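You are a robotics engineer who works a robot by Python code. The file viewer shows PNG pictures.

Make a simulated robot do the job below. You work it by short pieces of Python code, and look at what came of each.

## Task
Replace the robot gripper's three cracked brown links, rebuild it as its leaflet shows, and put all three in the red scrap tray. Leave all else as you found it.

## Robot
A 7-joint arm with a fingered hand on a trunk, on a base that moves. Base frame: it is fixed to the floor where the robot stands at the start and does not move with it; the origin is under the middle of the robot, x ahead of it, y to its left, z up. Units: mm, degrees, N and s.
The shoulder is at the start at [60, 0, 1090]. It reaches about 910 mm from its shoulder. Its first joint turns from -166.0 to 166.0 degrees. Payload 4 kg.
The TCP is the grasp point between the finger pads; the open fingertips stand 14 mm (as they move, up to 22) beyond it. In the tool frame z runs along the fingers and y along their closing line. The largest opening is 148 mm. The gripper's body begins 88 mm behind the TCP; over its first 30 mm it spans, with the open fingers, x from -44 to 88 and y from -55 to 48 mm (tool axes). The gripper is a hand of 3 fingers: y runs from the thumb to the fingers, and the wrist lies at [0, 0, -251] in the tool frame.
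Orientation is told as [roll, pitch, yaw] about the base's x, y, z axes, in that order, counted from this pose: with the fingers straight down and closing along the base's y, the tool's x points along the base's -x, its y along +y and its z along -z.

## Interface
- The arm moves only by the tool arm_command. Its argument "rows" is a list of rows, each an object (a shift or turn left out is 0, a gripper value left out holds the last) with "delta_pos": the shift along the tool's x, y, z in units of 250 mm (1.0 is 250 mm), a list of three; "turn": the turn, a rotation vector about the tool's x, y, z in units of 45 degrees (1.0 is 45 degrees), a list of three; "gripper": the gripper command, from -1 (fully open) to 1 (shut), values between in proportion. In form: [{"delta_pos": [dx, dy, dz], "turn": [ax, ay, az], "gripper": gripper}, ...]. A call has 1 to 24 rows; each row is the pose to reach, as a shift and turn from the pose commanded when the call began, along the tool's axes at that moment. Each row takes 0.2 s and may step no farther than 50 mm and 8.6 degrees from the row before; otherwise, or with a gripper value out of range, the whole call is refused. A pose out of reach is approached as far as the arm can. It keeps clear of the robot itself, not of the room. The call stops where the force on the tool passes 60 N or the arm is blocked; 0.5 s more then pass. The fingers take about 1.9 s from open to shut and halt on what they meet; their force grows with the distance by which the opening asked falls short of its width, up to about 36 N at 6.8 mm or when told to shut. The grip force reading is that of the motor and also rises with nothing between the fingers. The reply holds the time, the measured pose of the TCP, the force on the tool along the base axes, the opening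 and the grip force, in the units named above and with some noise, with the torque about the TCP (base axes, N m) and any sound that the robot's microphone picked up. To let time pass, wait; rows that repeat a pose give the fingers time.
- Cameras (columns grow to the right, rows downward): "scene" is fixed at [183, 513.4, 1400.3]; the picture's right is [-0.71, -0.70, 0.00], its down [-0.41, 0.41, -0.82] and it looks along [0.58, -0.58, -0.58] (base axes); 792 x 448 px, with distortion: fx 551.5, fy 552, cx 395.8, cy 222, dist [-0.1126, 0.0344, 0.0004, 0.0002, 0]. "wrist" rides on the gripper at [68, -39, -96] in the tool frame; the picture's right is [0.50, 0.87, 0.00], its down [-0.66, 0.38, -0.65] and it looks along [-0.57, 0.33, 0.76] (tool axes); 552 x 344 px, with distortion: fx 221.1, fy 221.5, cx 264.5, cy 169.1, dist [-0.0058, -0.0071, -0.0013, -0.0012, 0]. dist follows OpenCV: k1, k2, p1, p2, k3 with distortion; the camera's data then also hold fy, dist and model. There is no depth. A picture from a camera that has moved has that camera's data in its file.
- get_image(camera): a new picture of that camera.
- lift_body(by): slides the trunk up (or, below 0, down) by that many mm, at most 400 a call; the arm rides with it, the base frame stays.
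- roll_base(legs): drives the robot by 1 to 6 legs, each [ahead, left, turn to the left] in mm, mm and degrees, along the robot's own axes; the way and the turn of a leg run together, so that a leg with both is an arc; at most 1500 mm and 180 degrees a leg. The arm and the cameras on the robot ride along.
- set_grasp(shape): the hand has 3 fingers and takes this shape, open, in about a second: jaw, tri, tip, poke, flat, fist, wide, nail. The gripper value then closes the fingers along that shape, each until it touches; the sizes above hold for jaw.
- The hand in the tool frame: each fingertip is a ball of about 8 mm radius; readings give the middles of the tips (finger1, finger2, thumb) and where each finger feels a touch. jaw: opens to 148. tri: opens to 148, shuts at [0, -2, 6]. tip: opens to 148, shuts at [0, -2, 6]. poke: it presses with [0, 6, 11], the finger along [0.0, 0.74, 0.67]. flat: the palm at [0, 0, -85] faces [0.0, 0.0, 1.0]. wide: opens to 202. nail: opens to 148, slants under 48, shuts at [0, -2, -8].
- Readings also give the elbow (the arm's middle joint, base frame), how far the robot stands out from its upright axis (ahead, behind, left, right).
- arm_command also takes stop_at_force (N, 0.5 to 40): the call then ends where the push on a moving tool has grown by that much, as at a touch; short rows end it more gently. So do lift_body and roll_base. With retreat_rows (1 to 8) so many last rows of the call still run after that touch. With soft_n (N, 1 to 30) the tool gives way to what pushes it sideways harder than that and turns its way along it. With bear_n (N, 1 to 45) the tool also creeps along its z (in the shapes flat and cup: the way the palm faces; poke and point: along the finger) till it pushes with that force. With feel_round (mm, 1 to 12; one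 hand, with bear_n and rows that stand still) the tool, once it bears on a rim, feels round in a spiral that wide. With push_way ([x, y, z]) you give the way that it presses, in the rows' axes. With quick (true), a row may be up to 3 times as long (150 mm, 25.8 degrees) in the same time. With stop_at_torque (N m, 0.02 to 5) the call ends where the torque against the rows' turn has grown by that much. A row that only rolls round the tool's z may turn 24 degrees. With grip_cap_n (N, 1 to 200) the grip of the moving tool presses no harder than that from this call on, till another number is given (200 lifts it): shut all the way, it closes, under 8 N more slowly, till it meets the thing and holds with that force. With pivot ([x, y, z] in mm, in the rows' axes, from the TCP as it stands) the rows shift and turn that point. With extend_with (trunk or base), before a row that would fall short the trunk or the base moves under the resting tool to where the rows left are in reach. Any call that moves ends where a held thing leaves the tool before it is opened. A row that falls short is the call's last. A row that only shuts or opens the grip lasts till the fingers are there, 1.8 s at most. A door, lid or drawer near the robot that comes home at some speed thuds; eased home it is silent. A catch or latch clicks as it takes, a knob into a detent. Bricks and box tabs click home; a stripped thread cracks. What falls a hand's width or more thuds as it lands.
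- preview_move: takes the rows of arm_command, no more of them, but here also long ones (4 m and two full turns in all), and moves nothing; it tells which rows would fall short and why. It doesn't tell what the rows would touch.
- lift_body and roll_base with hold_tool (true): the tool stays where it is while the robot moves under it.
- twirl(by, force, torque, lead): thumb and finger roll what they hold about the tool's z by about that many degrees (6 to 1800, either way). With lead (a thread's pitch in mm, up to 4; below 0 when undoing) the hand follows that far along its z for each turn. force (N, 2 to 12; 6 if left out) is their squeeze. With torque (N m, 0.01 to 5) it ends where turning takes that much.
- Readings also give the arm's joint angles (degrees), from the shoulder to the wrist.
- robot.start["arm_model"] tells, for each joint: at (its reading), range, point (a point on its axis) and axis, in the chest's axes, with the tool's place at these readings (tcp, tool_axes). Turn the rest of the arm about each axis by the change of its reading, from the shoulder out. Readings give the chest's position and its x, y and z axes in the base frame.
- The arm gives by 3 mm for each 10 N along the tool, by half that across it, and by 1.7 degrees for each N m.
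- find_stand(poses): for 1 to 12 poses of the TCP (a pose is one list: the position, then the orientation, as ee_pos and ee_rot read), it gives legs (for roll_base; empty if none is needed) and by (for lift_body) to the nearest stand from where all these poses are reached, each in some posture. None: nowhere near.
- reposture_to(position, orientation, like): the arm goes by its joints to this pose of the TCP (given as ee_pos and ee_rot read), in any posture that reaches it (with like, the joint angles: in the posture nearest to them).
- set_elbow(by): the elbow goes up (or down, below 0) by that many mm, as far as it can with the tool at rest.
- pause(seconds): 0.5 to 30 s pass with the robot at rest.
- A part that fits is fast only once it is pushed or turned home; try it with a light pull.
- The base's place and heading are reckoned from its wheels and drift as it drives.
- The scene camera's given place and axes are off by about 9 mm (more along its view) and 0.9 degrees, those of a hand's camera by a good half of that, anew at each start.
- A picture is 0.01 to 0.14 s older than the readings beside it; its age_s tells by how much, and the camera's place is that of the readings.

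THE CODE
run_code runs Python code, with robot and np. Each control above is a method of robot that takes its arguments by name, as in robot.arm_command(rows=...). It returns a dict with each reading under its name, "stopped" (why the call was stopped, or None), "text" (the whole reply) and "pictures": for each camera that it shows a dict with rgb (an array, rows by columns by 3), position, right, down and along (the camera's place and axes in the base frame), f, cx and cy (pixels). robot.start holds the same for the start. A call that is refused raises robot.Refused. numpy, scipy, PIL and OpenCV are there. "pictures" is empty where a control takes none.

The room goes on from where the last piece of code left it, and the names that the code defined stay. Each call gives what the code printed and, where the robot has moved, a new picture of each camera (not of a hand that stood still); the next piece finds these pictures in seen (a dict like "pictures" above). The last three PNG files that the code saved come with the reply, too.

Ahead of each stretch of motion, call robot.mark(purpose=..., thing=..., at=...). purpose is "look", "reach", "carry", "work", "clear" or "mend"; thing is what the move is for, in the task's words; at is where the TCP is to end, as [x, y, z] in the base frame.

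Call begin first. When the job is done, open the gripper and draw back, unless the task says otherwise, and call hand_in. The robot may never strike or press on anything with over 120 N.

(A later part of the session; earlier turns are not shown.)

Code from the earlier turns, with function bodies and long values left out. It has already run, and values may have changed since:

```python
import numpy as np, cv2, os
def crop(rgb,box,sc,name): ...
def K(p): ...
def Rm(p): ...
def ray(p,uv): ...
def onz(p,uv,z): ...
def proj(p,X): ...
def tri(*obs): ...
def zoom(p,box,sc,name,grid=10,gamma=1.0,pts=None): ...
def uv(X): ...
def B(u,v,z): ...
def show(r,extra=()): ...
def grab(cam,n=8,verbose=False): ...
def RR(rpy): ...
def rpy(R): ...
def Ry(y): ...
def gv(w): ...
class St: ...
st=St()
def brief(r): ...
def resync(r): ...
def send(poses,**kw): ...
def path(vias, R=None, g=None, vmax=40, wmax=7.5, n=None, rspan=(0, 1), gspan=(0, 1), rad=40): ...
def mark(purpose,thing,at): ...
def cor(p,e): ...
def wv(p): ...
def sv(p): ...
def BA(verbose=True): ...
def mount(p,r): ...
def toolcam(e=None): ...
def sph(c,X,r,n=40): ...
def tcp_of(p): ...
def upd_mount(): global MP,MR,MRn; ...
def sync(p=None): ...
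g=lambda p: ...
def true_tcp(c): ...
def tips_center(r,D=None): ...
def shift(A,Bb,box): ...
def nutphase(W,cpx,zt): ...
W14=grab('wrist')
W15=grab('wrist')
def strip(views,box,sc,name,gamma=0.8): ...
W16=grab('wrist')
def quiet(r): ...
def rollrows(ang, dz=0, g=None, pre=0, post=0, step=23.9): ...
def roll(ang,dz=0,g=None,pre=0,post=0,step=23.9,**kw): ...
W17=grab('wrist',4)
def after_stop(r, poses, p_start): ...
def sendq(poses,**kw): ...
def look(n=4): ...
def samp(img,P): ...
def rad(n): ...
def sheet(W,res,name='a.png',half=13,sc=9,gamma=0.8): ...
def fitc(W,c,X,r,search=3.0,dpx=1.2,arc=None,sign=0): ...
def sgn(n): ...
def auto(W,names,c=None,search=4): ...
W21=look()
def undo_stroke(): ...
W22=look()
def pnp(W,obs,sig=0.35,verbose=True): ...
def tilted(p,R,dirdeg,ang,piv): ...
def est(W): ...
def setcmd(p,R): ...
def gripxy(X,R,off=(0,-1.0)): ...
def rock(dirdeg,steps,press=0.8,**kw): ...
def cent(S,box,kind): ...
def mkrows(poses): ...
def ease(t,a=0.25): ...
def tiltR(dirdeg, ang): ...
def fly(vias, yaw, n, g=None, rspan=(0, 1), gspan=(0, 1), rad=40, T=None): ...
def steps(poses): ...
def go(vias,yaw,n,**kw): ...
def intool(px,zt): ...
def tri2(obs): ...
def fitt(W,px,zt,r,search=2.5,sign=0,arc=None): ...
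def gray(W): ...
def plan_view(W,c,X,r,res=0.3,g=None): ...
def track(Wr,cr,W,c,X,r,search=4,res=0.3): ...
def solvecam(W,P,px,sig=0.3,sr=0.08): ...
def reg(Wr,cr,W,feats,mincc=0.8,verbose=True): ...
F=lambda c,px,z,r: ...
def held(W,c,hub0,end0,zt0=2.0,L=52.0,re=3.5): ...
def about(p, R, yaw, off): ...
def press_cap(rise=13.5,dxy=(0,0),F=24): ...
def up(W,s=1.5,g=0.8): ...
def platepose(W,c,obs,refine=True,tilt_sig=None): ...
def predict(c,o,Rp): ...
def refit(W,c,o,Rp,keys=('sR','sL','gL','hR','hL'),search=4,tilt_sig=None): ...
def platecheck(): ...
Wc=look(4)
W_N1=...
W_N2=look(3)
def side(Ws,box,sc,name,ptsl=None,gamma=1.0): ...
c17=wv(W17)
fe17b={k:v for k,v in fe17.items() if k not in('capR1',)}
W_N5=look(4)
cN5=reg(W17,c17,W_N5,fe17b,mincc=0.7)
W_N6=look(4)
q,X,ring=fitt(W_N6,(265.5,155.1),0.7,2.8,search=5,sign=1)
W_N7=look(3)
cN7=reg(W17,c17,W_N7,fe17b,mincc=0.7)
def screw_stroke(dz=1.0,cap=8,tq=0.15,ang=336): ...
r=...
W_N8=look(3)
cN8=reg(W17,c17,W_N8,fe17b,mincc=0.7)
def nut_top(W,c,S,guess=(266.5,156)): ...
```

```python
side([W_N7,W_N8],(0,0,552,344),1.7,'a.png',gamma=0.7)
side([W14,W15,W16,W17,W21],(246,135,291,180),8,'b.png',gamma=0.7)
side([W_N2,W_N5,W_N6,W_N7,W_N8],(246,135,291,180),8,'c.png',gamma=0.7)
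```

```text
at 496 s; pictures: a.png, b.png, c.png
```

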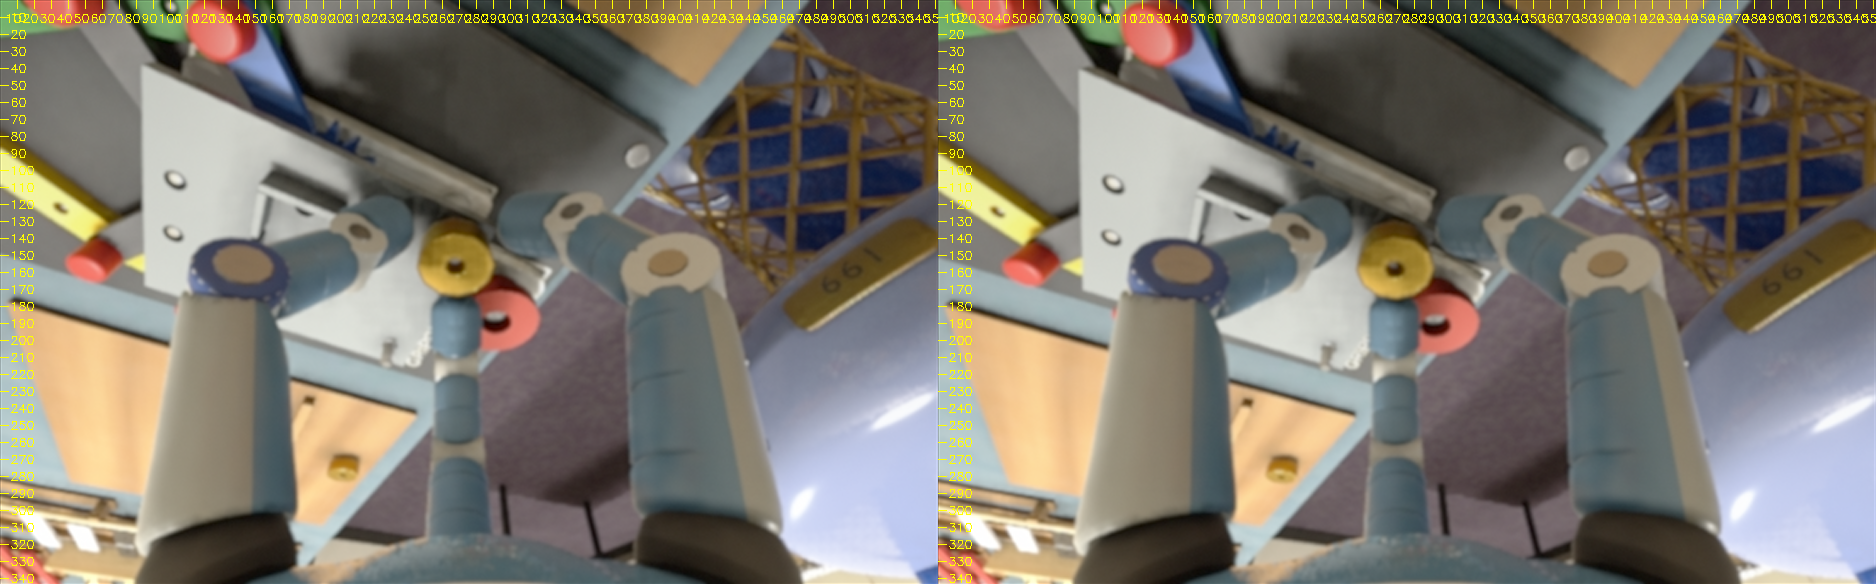

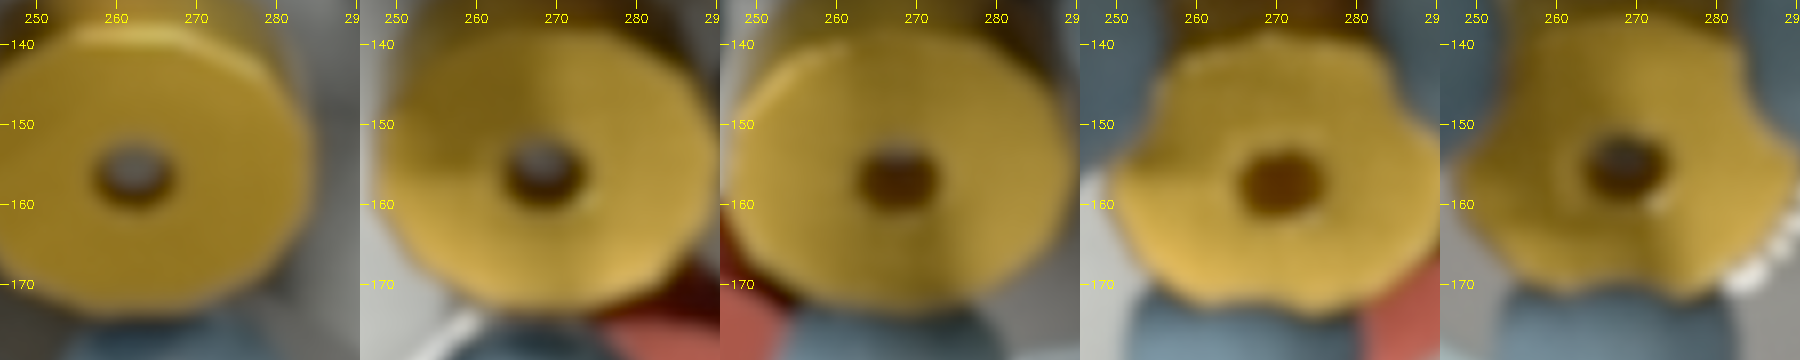

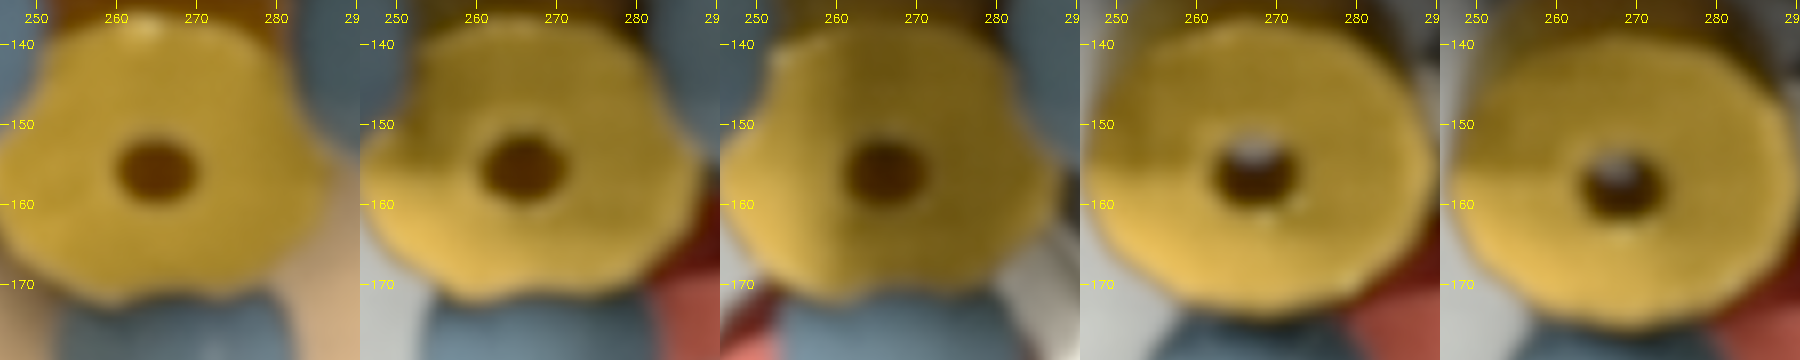

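```python
feN7={'hR':F(cN7,(103,105.5),861,7),'hL':F(cN7,(102,137),861,7),'scr':F(cN7,(375,92),832,8),'knob':F(cN7,(300,195),859,10),'col1':F(cN7,(156,107),869.6,6),
      'cFR':F(cN7,(84,39),861.4,5),'base':F(cN7,(290,112),838,5),'studL':F(cN7,(229,207),867,7),'brd':F(cN7,(409,49),827,10),'nutL':F(cN7,(202,274),841,20),'brdL':F(cN7,(243,243),827,12),'capL':F(cN7,(55,152),855,12)}
cN8b=reg(W_N7,cN7,W_N8,feN7,mincc=0.7)
print(true_tcp(cN7)[0])
SR=np.array([653.9,43.3])
for W_,c_ in ((W_N7,cN7),(W_N8,cN8b)):
    for rr in (13.0,13.5):
        q,X,ring=fitt(W_,(267,157),0.0,rr,search=5); print(rr,q,onz(c_,q,880))
print(shift(W_N7,W_N8,(244,140,292,175)),shift(W_N7,W_N8,(285,180,320,208)),shift(W_N7,W_N8,(280,102,298,130)),shift(W_N7,W_N8,(220,195,240,218)))
```

```text
reg [('hR', 1.0, [-0.1, -0.0]), ('hL', 1.0, [-0.0, -0.0]), ('scr', 0.99, [0.2, 0.2]), ('knob', 1.0, [-0.1, -0.3]), ('col1', 1.0, [-0.1, -0.2]), ('cFR', 1.0, [-0.2, 0.0]), ('base', 0.99, [0.2, 0.2]), ('studL', 0.99, [-0.2, -0.3]), ('brd', 1.0, [0.1, 0.6]), ('nutL', 1.0, [0.0, 0.1]), ('brdL', 1.0, [0.2, 0.0]), ('capL', 1.0, [0.3, -0.1])] tcp [653.69, 43.08, 878.75]
[652.9  43.3 880.1]
13.0 [267.8 156.6] [653.3  43.6 880. ]
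13.5 [267.6 156.7] [653.3  43.7 880. ]
13.0 [268.7 158.5] [653.6  43.2 880. ]
13.5 [268.3 158.4] [653.7  43.3 880. ]
[0.81, 1.46, 0.99] [0.76, 1.89, 1.0] [0.58, 1.82, 0.99] [0.72, 1.86, 0.98]
at 496 s; pictures: none, as the robot has not moved
```

```python
r=screw_stroke(dz=0.8)
if not r['stopped']:
    r=roll(-336,dz=-0.3,g=gv(35),pre=1)
W_N9=look(4)
cN9=reg(W_N7,cN7,W_N9,feN7,mincc=0.7,verbose=False); print(true_tcp(cN9)[0])
def nut_dz(Wr,cr,W,c,S,z0):
    # height change of the nut top from a patch match in plan view
    X=np.array([S[0],S[1],z0]); q,cc=track(Wr,cr,W,c,X,11.5,search=5)
    zs=np.arange(868,890,0.05); e=[np.linalg.norm(onz(c,q,z)[:2]-X[:2]) for z in zs]; i=int(np.argmin(e))
    return round(float(zs[i]),2),round(float(e[i]),2),round(cc,2)
for W_,c_ in ((W_N8,cN8b),(W_N9,cN9)): print(nut_dz(W_N7,cN7,W_,c_,(653.3,43.6),880))
side([W_N7,W_N8,W_N9],(236,120,300,184),9,'a.png',gamma=0.7)
```

```text
t=497 pos [653.5, 43.2, 877.5] rot [-0.4, 0.2, 107.9] F [0.04, -0.07, -0.06] Mz -0.02 w 23.4 gf 5.7 J7 -130.5 tips [-1.   1.4]  
  t=501 pos [653.6, 43.1, 877.6] rot [-0.3, 0.4, 131.8] F [2.3, 2.0, -0.8] Mz 0.01 w 21.6 gf 7.7 J7 149.8 tips [1.1 0.5]  
  t=506 pos [653.4, 43.1, 877.4] rot [-0.3, 0.3, 108.2] F [0.8, -0.7, 0.1] Mz 0.02 w 34.2 gf 0.1 J7 -130.1 tips [ 0.2 -0.6]  
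  cam tcp [653.5  44.2 877.2] [-0.37, 0.35, 108.26] cmd [653.4  42.4 879. ]
[653.   43.4 878. ]
(879.25, 0.15, 0.98)
(877.75, 0.1, 0.98)
at 506 s; pictures: scene, wrist, a.png
```

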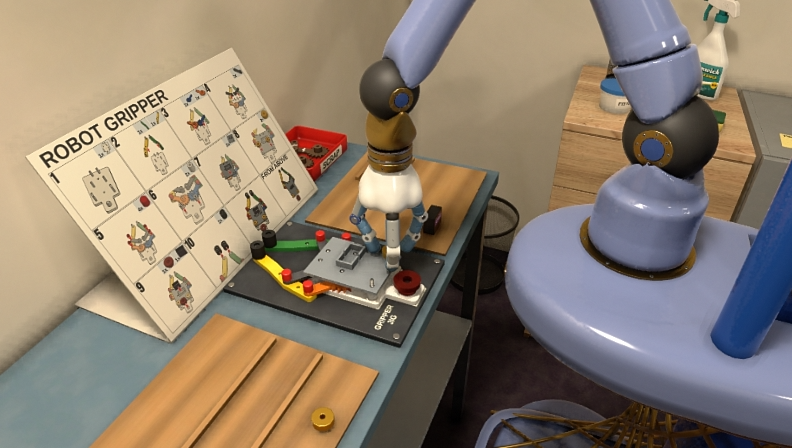

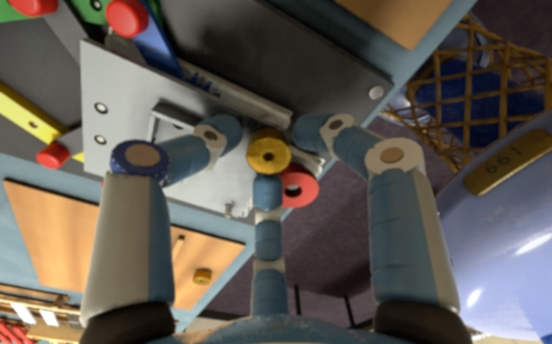

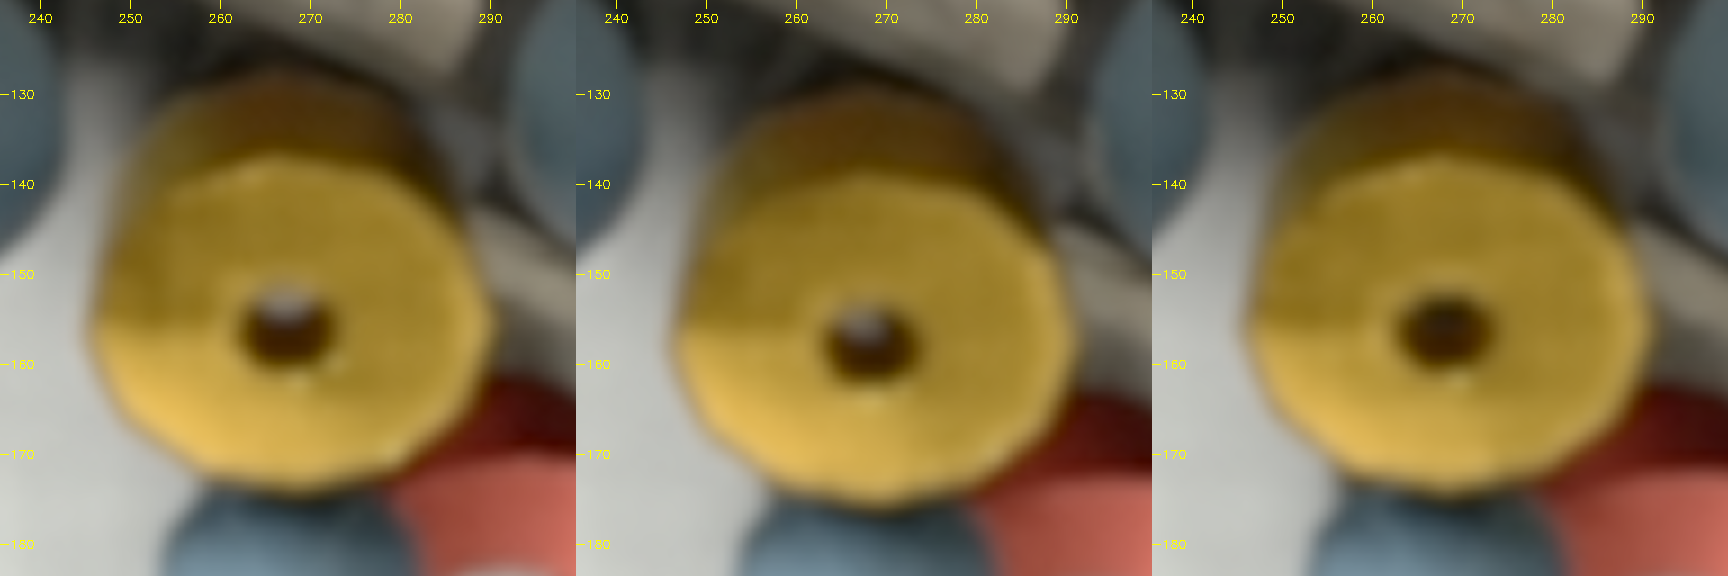

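```python
r=screw_stroke(dz=0.7)
if not r['stopped']:
    r=roll(-336,dz=-0.5,g=gv(35),pre=1)
    W_N10=look(4)
    cN10=reg(W_N7,cN7,W_N10,feN7,mincc=0.7,verbose=False); print(true_tcp(cN10)[0])
    print(nut_dz(W_N7,cN7,W_N10,cN10,(653.3,43.6),880))
    side([W_N8,W_N9,W_N10],(236,120,300,184),9,'a.png',gamma=0.7)
else: print(r['text'])
```

```text
t=507 pos [651.3, 43.1, 877.1] rot [-0.3, 0.3, 108.0] F [0.29, -0.24, 0.18] Mz -0.01 w 25.3 gf 5.2 J7 -129.9 tips [ 1.  -0.8]  
  t=511 pos [651.6, 43.0, 877.5] rot [-0.2, 0.3, 132.2] F [0.5, -0.4, -0.1] Mz -0.01 w 25.8 gf 5.4 J7 149.5 tips [ 0.3 -1.3]  
  t=516 pos [652.2, 43.3, 879.5] rot [-0.3, 0.4, 108.1] F [-0.1, 0.3, -0.4] Mz -0.01 w 36.0 gf 0.1 J7 -130.5 tips [0.4 0.2]  
  cam tcp [653.4  41.8 879.2] [-0.39, 0.52, 108.0] cmd [653.4  42.4 878.8]
[652.2  42.8 878.9]
(877.4, 0.09, 0.93)
at 516 s; pictures: scene, wrist, a.png
```

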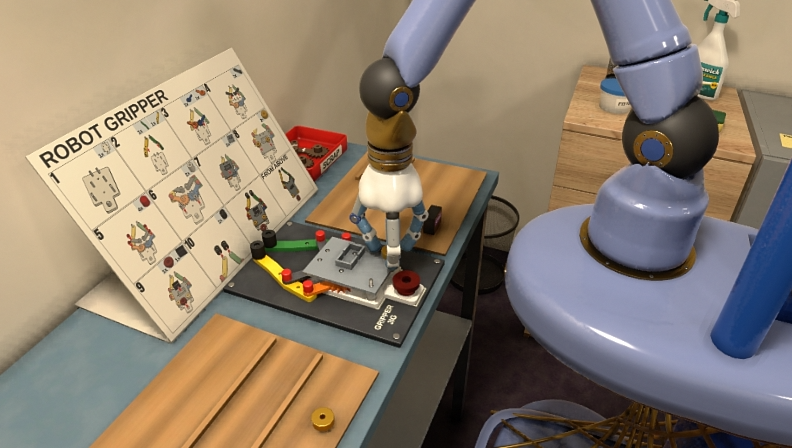

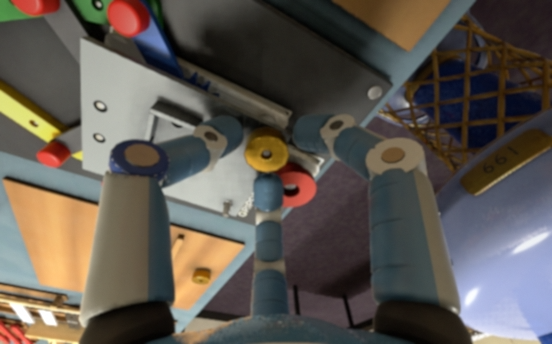

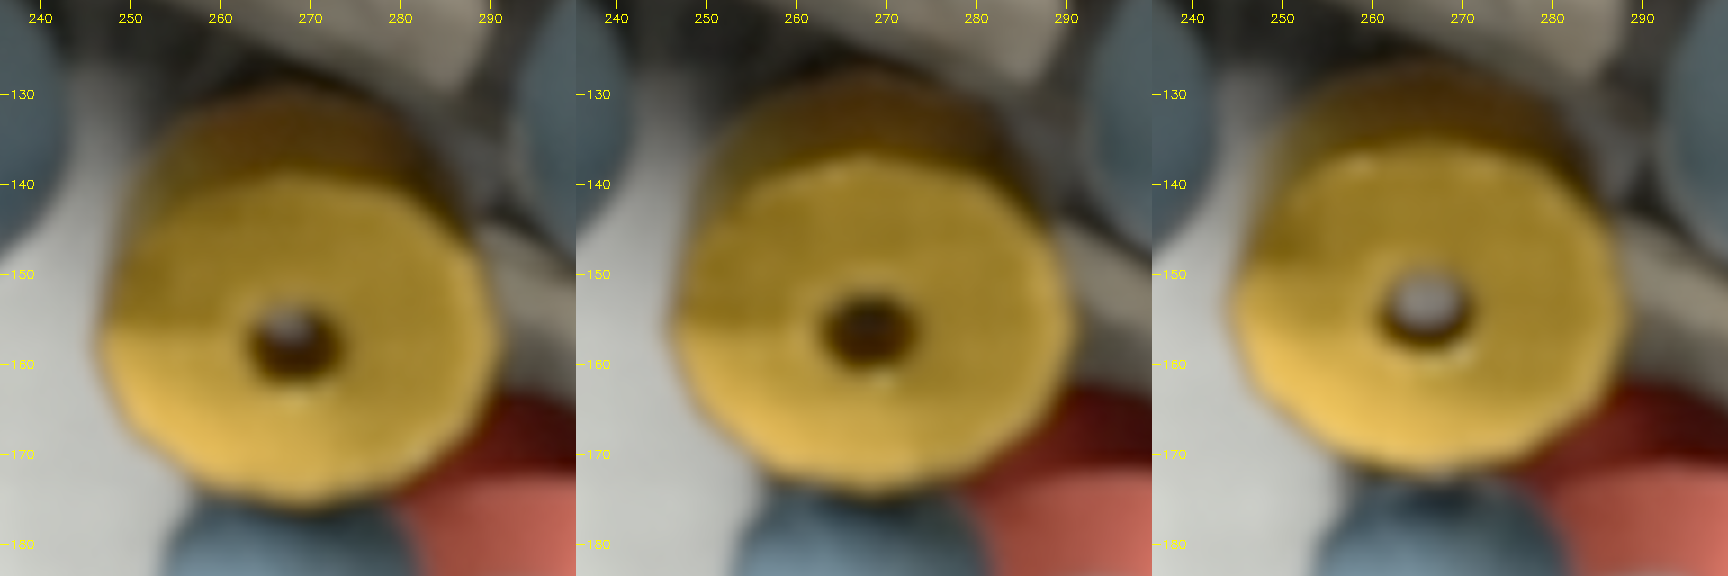

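```python
r=sendq([(st.p+[0,0,-0.7],st.R,gv(29)),(st.p+[0,0,-0.7],st.R,1.0)],grip_cap_n=11)
r=roll(336,dz=0.5,stop_at_torque=0.15)
print(r['text'])
W_N11=look(3)
side([W_N10,W_N11],(236,120,300,184),9,'a.png',gamma=0.7)
```

```text
t=518 pos [652.7, 43.6, 879.1] rot [-0.3, 0.4, 108.0] F [1.1, -0.4, 1.7] Mz 0.0 w 29.4 gf 10.5 J7 -130.4 tips [-0.5 -1.5]  
  t=521 pos [654.0, 43.7, 881.6] rot [-0.2, 0.3, -178.3] F [2.5, -1.2, 2.5] Mz 0.09 w 22.4 gf 10.5 J7 108.6 tips [0.8 4. ]  stopped in row 15: the torque grew by the amount asked; the commanded pose is now the measured one
time_s: 520.9
ee_pos: [654.0, 43.7, 881.6]
ee_rot: [-0.2, 0.3, -178.3]
wrist_force: [2.5, -1.2, 2.5]
moment: [0.09, -0.04, 0.09]
gripper_width: 22.4
gripper_force: 10.5
shape: tip
fingertips: [[15.5, 0.6, 2.4], [-10.8, 13.8, 4.1], [0.0, -11.1, 1.8]]
touch: [[12.6, 1.8, 12.1], [-10.5, 10.0, 11.7], [0.2, -12.5, 9.4]]
joint angles: [-38.7, 22.2, -25.5, 128.5, 17.8, 32.1, 108.6]
elbow: [465.6, -37.0, 1386.8]
joints allow a turn about the tool's z of: [110.0, -360.0]
trunk travel left (down, up): [-523.0, 67.0]
robot x, y, heading: [314.7, -184.7, 20.6]
stands out: [503.0, 351.0, 329.0, 318.0]
chest position: [315.6, -187.1, 1088.2]
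chest axes: [[0.9362, 0.3514, -0.0001], [-0.3514, 0.9362, -0.0002], [0.0, 0.0002, 1.0]]
stopped in row 15: the torque grew by the amount asked; the commanded pose is now the measured one
  cam tcp [653.4  44.3 881.8] [-0.22, 0.3, -178.17] cmd [653.6  44.  880.9]
at 521 s; pictures: scene, wrist, a.png
```

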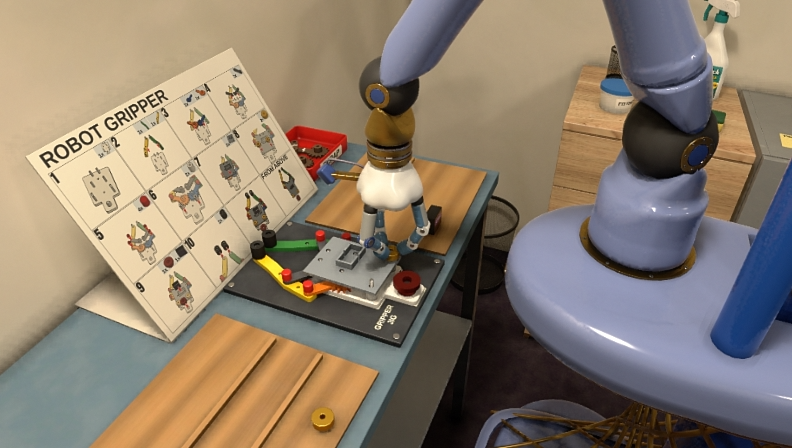

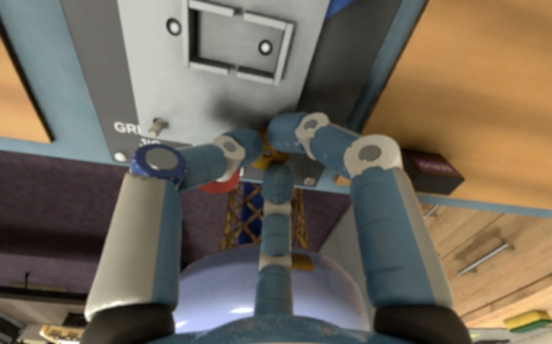

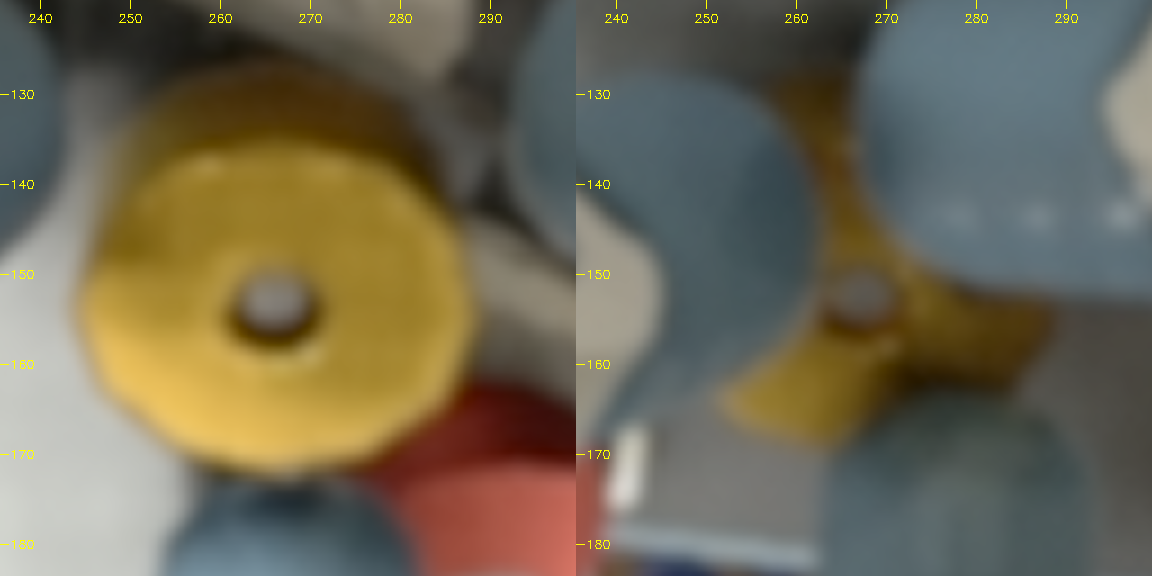

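```python
p0=st.p.copy(); q=p0+[0,-1,-4.0]
r=sendq([(p0,st.R,gv(35)),(p0+[0,-1,-2],st.R,gv(35)),(q,st.R,gv(34))])
W_N12=look(3)
side([W_N10,W_N12],(226,110,310,194),8,'a.png',gamma=0.7)
print(fitt(W_N12,(266,155),1.5,13.3,search=5)[:2])
```

```text
t=523 pos [653.2, 42.6, 877.3] rot [0.1, 0.2, -178.1] F [0.5, -0.1, 0.1] Mz 0.03 w 33.7 gf 0.1 J7 107.9 tips [-1.   0.3]  
  cam tcp [653.5  43.4 876.8] [0.04, 0.1, -178.07] cmd [653.6  43.  876.9]
(array([266.2, 157.8]), array([-2.6, -0. ,  1.5]))
at 523 s; pictures: scene, wrist, a.png
```

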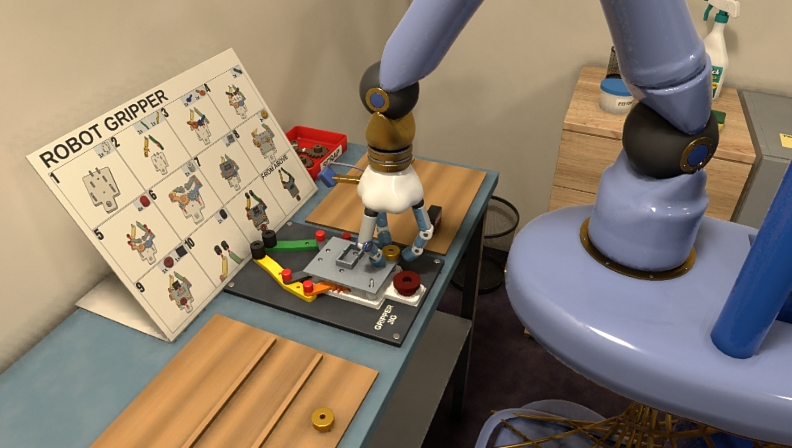

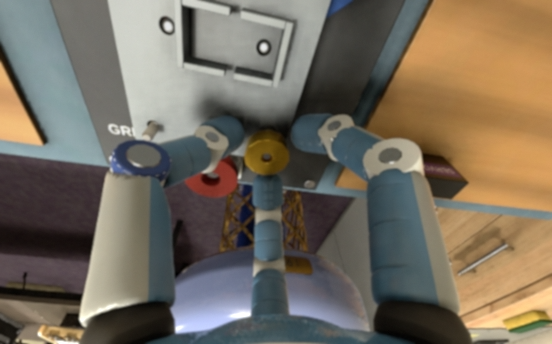

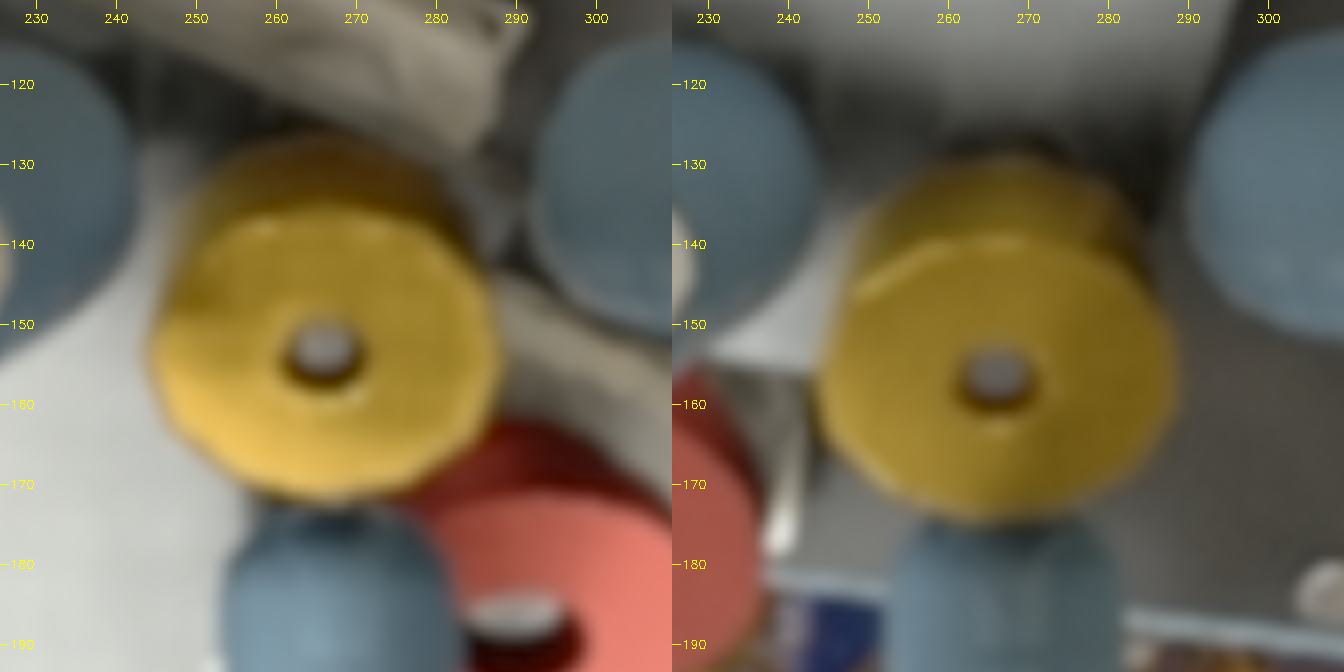

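```python
r=sendq([(st.p,st.R,gv(29)),(st.p,st.R,1.0)],grip_cap_n=12)
W_N13=look(3)
r=roll(70,step=8,stop_at_torque=0.2)
print(r['text'])
W_N14=look(3)
side([W_N13,W_N14],(226,110,310,194),8,'a.png',gamma=0.7)
```

```text
t=524 pos [653.0, 42.5, 877.2] rot [0.0, 0.2, -178.1] F [-0.28, -0.03, -0.04] Mz 0.01 w 28.8 gf 9.1 J7 107.9 tips [-1.3 -0.4]  
  cam tcp [653.2  43.4 876.8] [0.03, 0.11, -178.04] cmd [653.6  43.  876.9]
  t=526 pos [654.2, 42.9, 876.0] rot [-0.1, 0.0, 140.7] F [2.4, -1.6, 0.9] Mz 0.28 w 25.8 gf 11.6 J7 141.6 tips [-1.  -0.4]  stopped in row 7: the torque grew by the amount asked; the commanded pose is now the measured one
time_s: 525.8
ee_pos: [654.2, 42.9, 876.0]
ee_rot: [-0.1, 0.0, 140.7]
wrist_force: [2.4, -1.6, 0.9]
moment: [0.02, -0.02, 0.28]
gripper_width: 25.8
gripper_force: 11.6
shape: tip
fingertips: [[15.2, 3.3, 2.9], [-12.8, 11.4, 3.7], [-0.3, -17.0, 4.0]]
touch: [[11.8, 4.2, 3.1], [-11.0, 9.0, 4.1], [1.6, -12.0, 5.3]]
joint angles: [-46.7, 25.2, -35.0, 128.5, 26.5, 33.0, 141.6]
elbow: [456.5, -17.0, 1380.7]
joints allow a turn about the tool's z of: [60.0, -360.0]
trunk travel left (down, up): [-523.0, 67.0]
robot x, y, heading: [314.6, -184.7, 20.6]
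stands out: [494.0, 351.0, 329.0, 318.0]
chest position: [315.6, -187.2, 1088.3]
chest axes: [[0.9361, 0.3517, -0.0002], [-0.3517, 0.9361, 0.0001], [0.0002, 0.0, 1.0]]
stopped in row 7: the torque grew by the amount asked; the commanded pose is now the measured one
  cam tcp [655.5  43.  877.2] [-0.28, 0.11, 140.65] cmd [653.8  43.3 875.7]
at 526 s; pictures: scene, wrist, a.png
```

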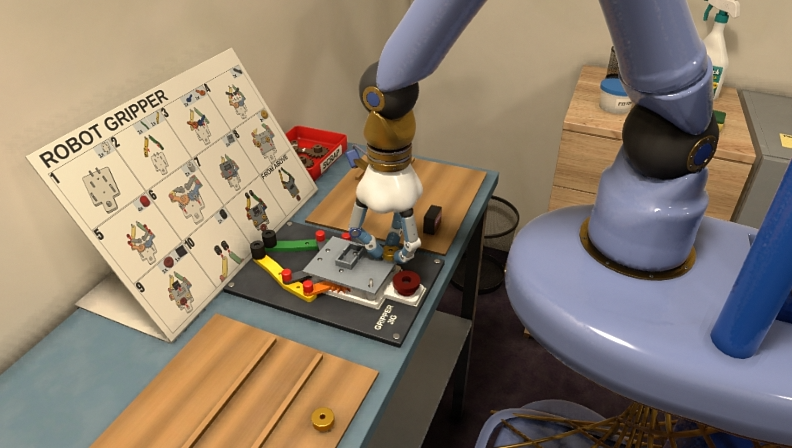

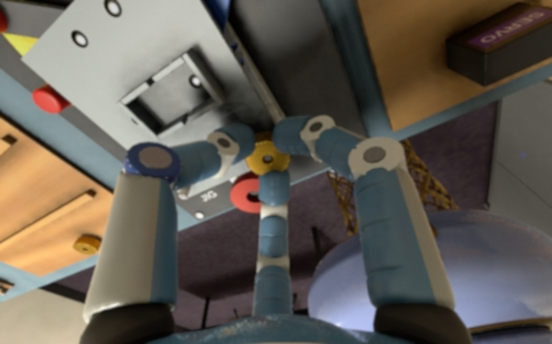

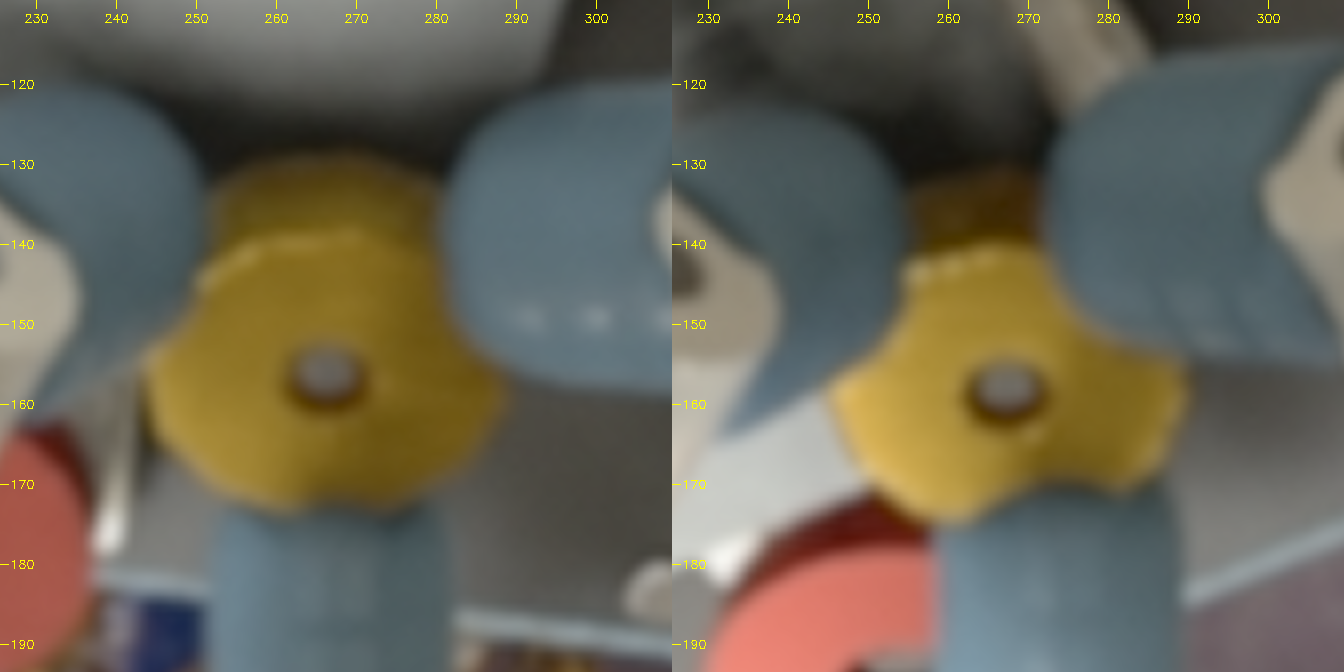

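```python
for W_ in (Wc,W_N1):
    c_=wv(W_); X0=np.array([526,290,841.5]); q,ring=fitc(W_,c_,X0,2.8,4,sign=1); print(q,onz(c_,q,841.5),true_tcp(c_)[0],W_['rd']['ee_pos'])
NL=onz(c_,q,841.5)
print(st.yaw,st.p)
mark('clear','first brass nut',[654,43,905])
p0=st.p.copy()
r=sendq([(p0,st.R,gv(36)),(p0+[0,0,1],st.R,gv(37))])
xy=gripxy(NL,Ry(-68),(-0.4,-1.0))
mark('reach','second brass nut',[*xy,843.3])
r=go([p0+[0,0,42],[*xy,905],[*xy,864]],-68,16,g=gv(36),rad=30,rspan=(0.12,0.9))
W_M0=look(3)
zt=true_tcp(wv(W_M0))[0][2]-841.5
q,X,ring=fitt(W_M0,(266.5,138),zt,2.8,search=6,sign=1); print(q,X)
zoom(W_M0['rgb'],(200,90,340,200),7,'a.png',pts=ring)
```

```text
[308.3 192.5] [526.6 288.5 841.5] [550.  229.5 863.3] [550.4, 229.6, 864.5]
[311.  210.7] [527.3 288.3 841.5] [550.  231.7 842.9] [549.9, 231.8, 843.6]
-219.3 [653.8  43.3 875.7]
  t=528 pos [651.5, 42.6, 877.2] rot [-0.2, 0.1, 140.4] F [1.5, 0.8, 0.9] Mz -0.05 w 37.2 gf 0.0 J7 142.3 tips [-0.5 -0. ]  
  steps 28.3 16.2
  t=531 pos [530.3, 289.5, 863.4] rot [0.4, 0.1, -68.6] F [0.2, 0.6, -0.2] Mz 0.0 w 37.2 gf 0.1 J7 50.7 tips [-0.3  0.1]  
  cam tcp [530.6 289.9 865.3] [0.43, 0.05, -68.6] cmd [528.  289.1 864. ]
[262.6 134.4] [-1.8 -3.  23.8]
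at 531 s; pictures: scene, wrist, a.png
```

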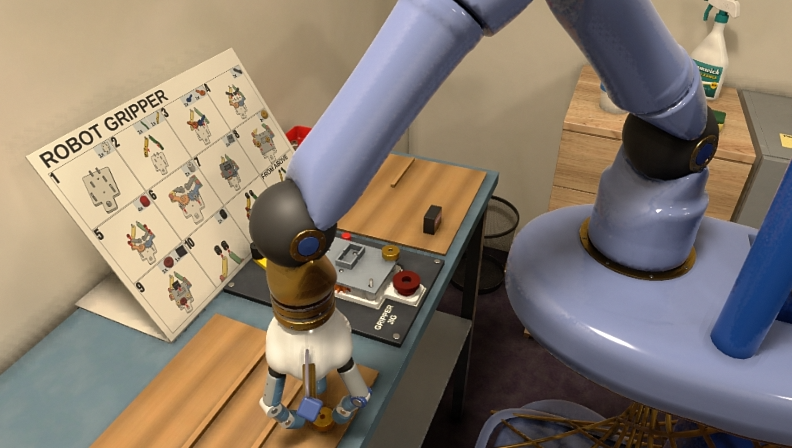

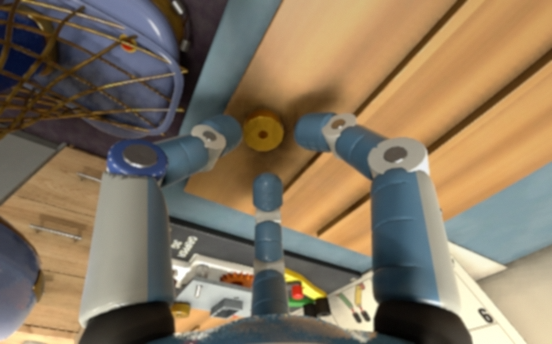

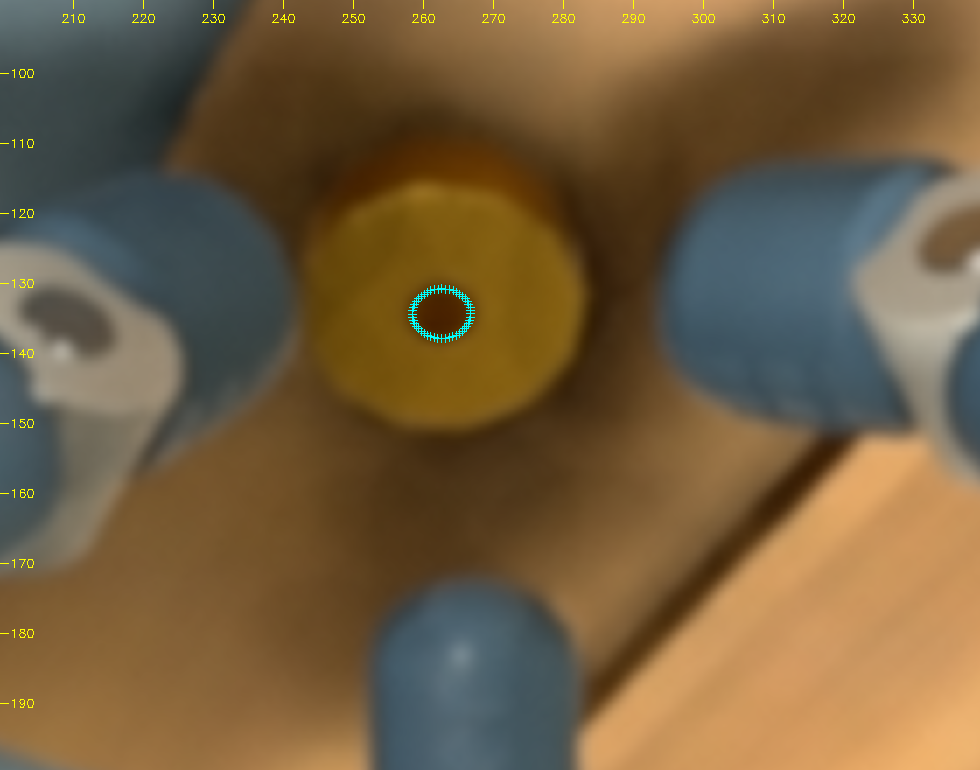

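```python
p0=st.p.copy(); d=(st.R@np.array([-0.8,-2.3,0])); d[2]=0
ps=[(p0+d*0.7+[0,0,-4],st.R,gv(36)),(p0+d+[0,0,-9],st.R,gv(35)),(p0+d+[0,0,-14],st.R,gv(34)),(p0+d+[0,0,-18.5],st.R,gv(33)),(p0+d+[0,0,-21],st.R,gv(32))]
r=sendq(ps,stop_at_force=3)
W_M1=look(3)
q,X,ring=fitt(W_M1,(266,155),1.5,2.8,search=5,sign=1); print(q,X)
if not r['stopped'] and np.hypot(X[0]+0.4,X[1]+1)<2.5:
    r=sendq([(st.p,st.R,gv(28)),(st.p,st.R,1.0)],grip_cap_n=6)
    W_M2=look(3)
    q,X,ring=fitt(W_M2,(266,155),1,2.8,search=5,sign=1); print(q,X,r.get('touch'))
    zoom(W_M2['rgb'],(216,110,316,200),9,'a.png',pts=ring)
```

```text
t=532 pos [528.3, 289.1, 843.9] rot [0.4, 0.1, -68.6] F [0.1, 0.0, -0.4] Mz 0.01 w 33.6 gf 0.1 J7 51.0 tips [ 0.2 -0.1]  
  cam tcp [527.9 289.8 843.6] [0.39, 0.1, -68.63] cmd [526.2 287.5 843. ]
[265.2 153.5] [-0.1 -2.2  1.5]
  t=533 pos [528.3, 289.0, 843.7] rot [0.4, 0.1, -68.6] F [0.08, 0.11, 0.2] Mz 0.01 w 28.8 gf 6.0 J7 51.0 tips [ 0.2 -1.2]  
  cam tcp [527.9 289.7 843.5] [0.38, 0.1, -68.64] cmd [526.2 287.5 843. ]
[265.6 154.6] [-0.3 -1.8  1. ] [[11.4, 7.3, 3.8], [-10.5, 6.3, 3.8], [-0.5, -13.9, 4.8]]
at 533 s; pictures: scene, wrist, a.png
```

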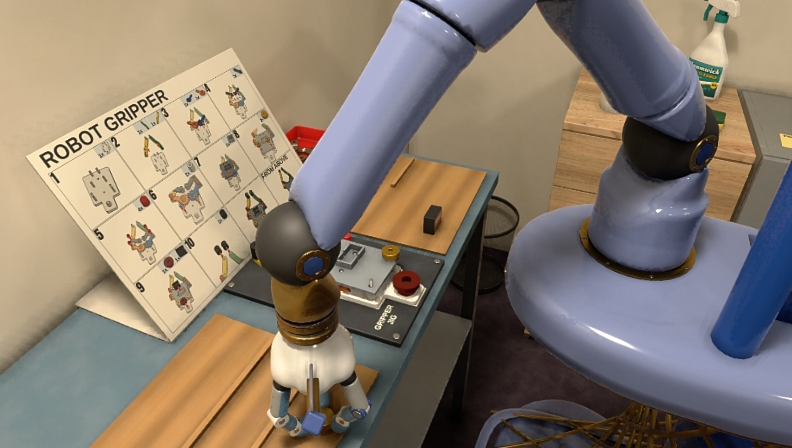

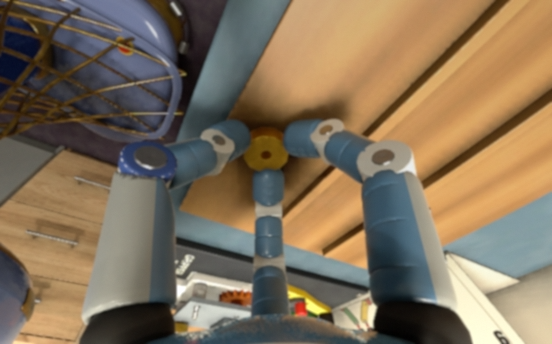

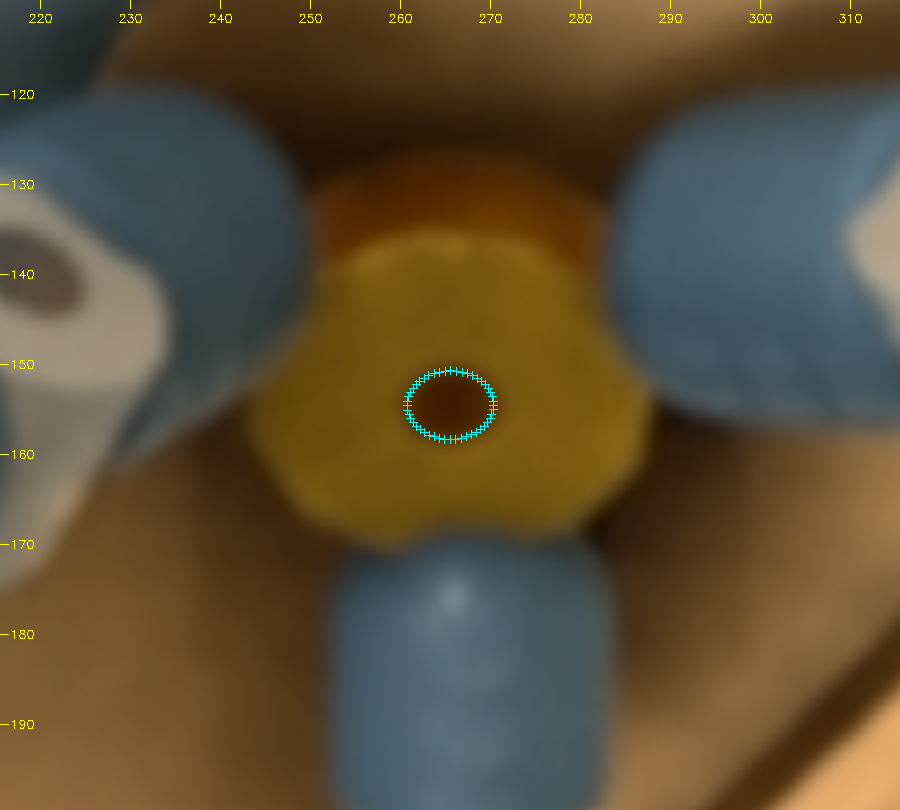

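```python
mark('carry','second brass nut to the left stud',[627.2,104.4,881])
p0=st.p.copy()
r=go([p0+[0,0,45],[627.3,104.4,918],[627.3,104.4,895]],118,17,rad=30,rspan=(0.1,0.88))
W_M3=look(4)
q,X,ring=fitt(W_M3,(265.5,155),1.5,2.8,search=4,sign=1); print(q,X)
side([W21,W_M3],(60,0,440,250),2.4,'a.png')
side([W21,W22,W_M3],(216,85,316,205),6,'b.png')
```

```text
steps 20.7 18.7
  t=537 pos [627.3, 105.5, 896.9] rot [-0.1, 0.3, 117.5] F [0.3, 0.4, 0.4] Mz -0.01 w 28.7 gf 5.7 J7 -132.1 tips [ 0.2 -1.2]  
  cam tcp [628.2 104.6 896.9] [-0.18, 0.31, 117.2] cmd [627.3 104.4 895. ]
[266.  154.6] [-0.6 -1.4  1.5]
at 537 s; pictures: scene, wrist, a.png, b.png
```

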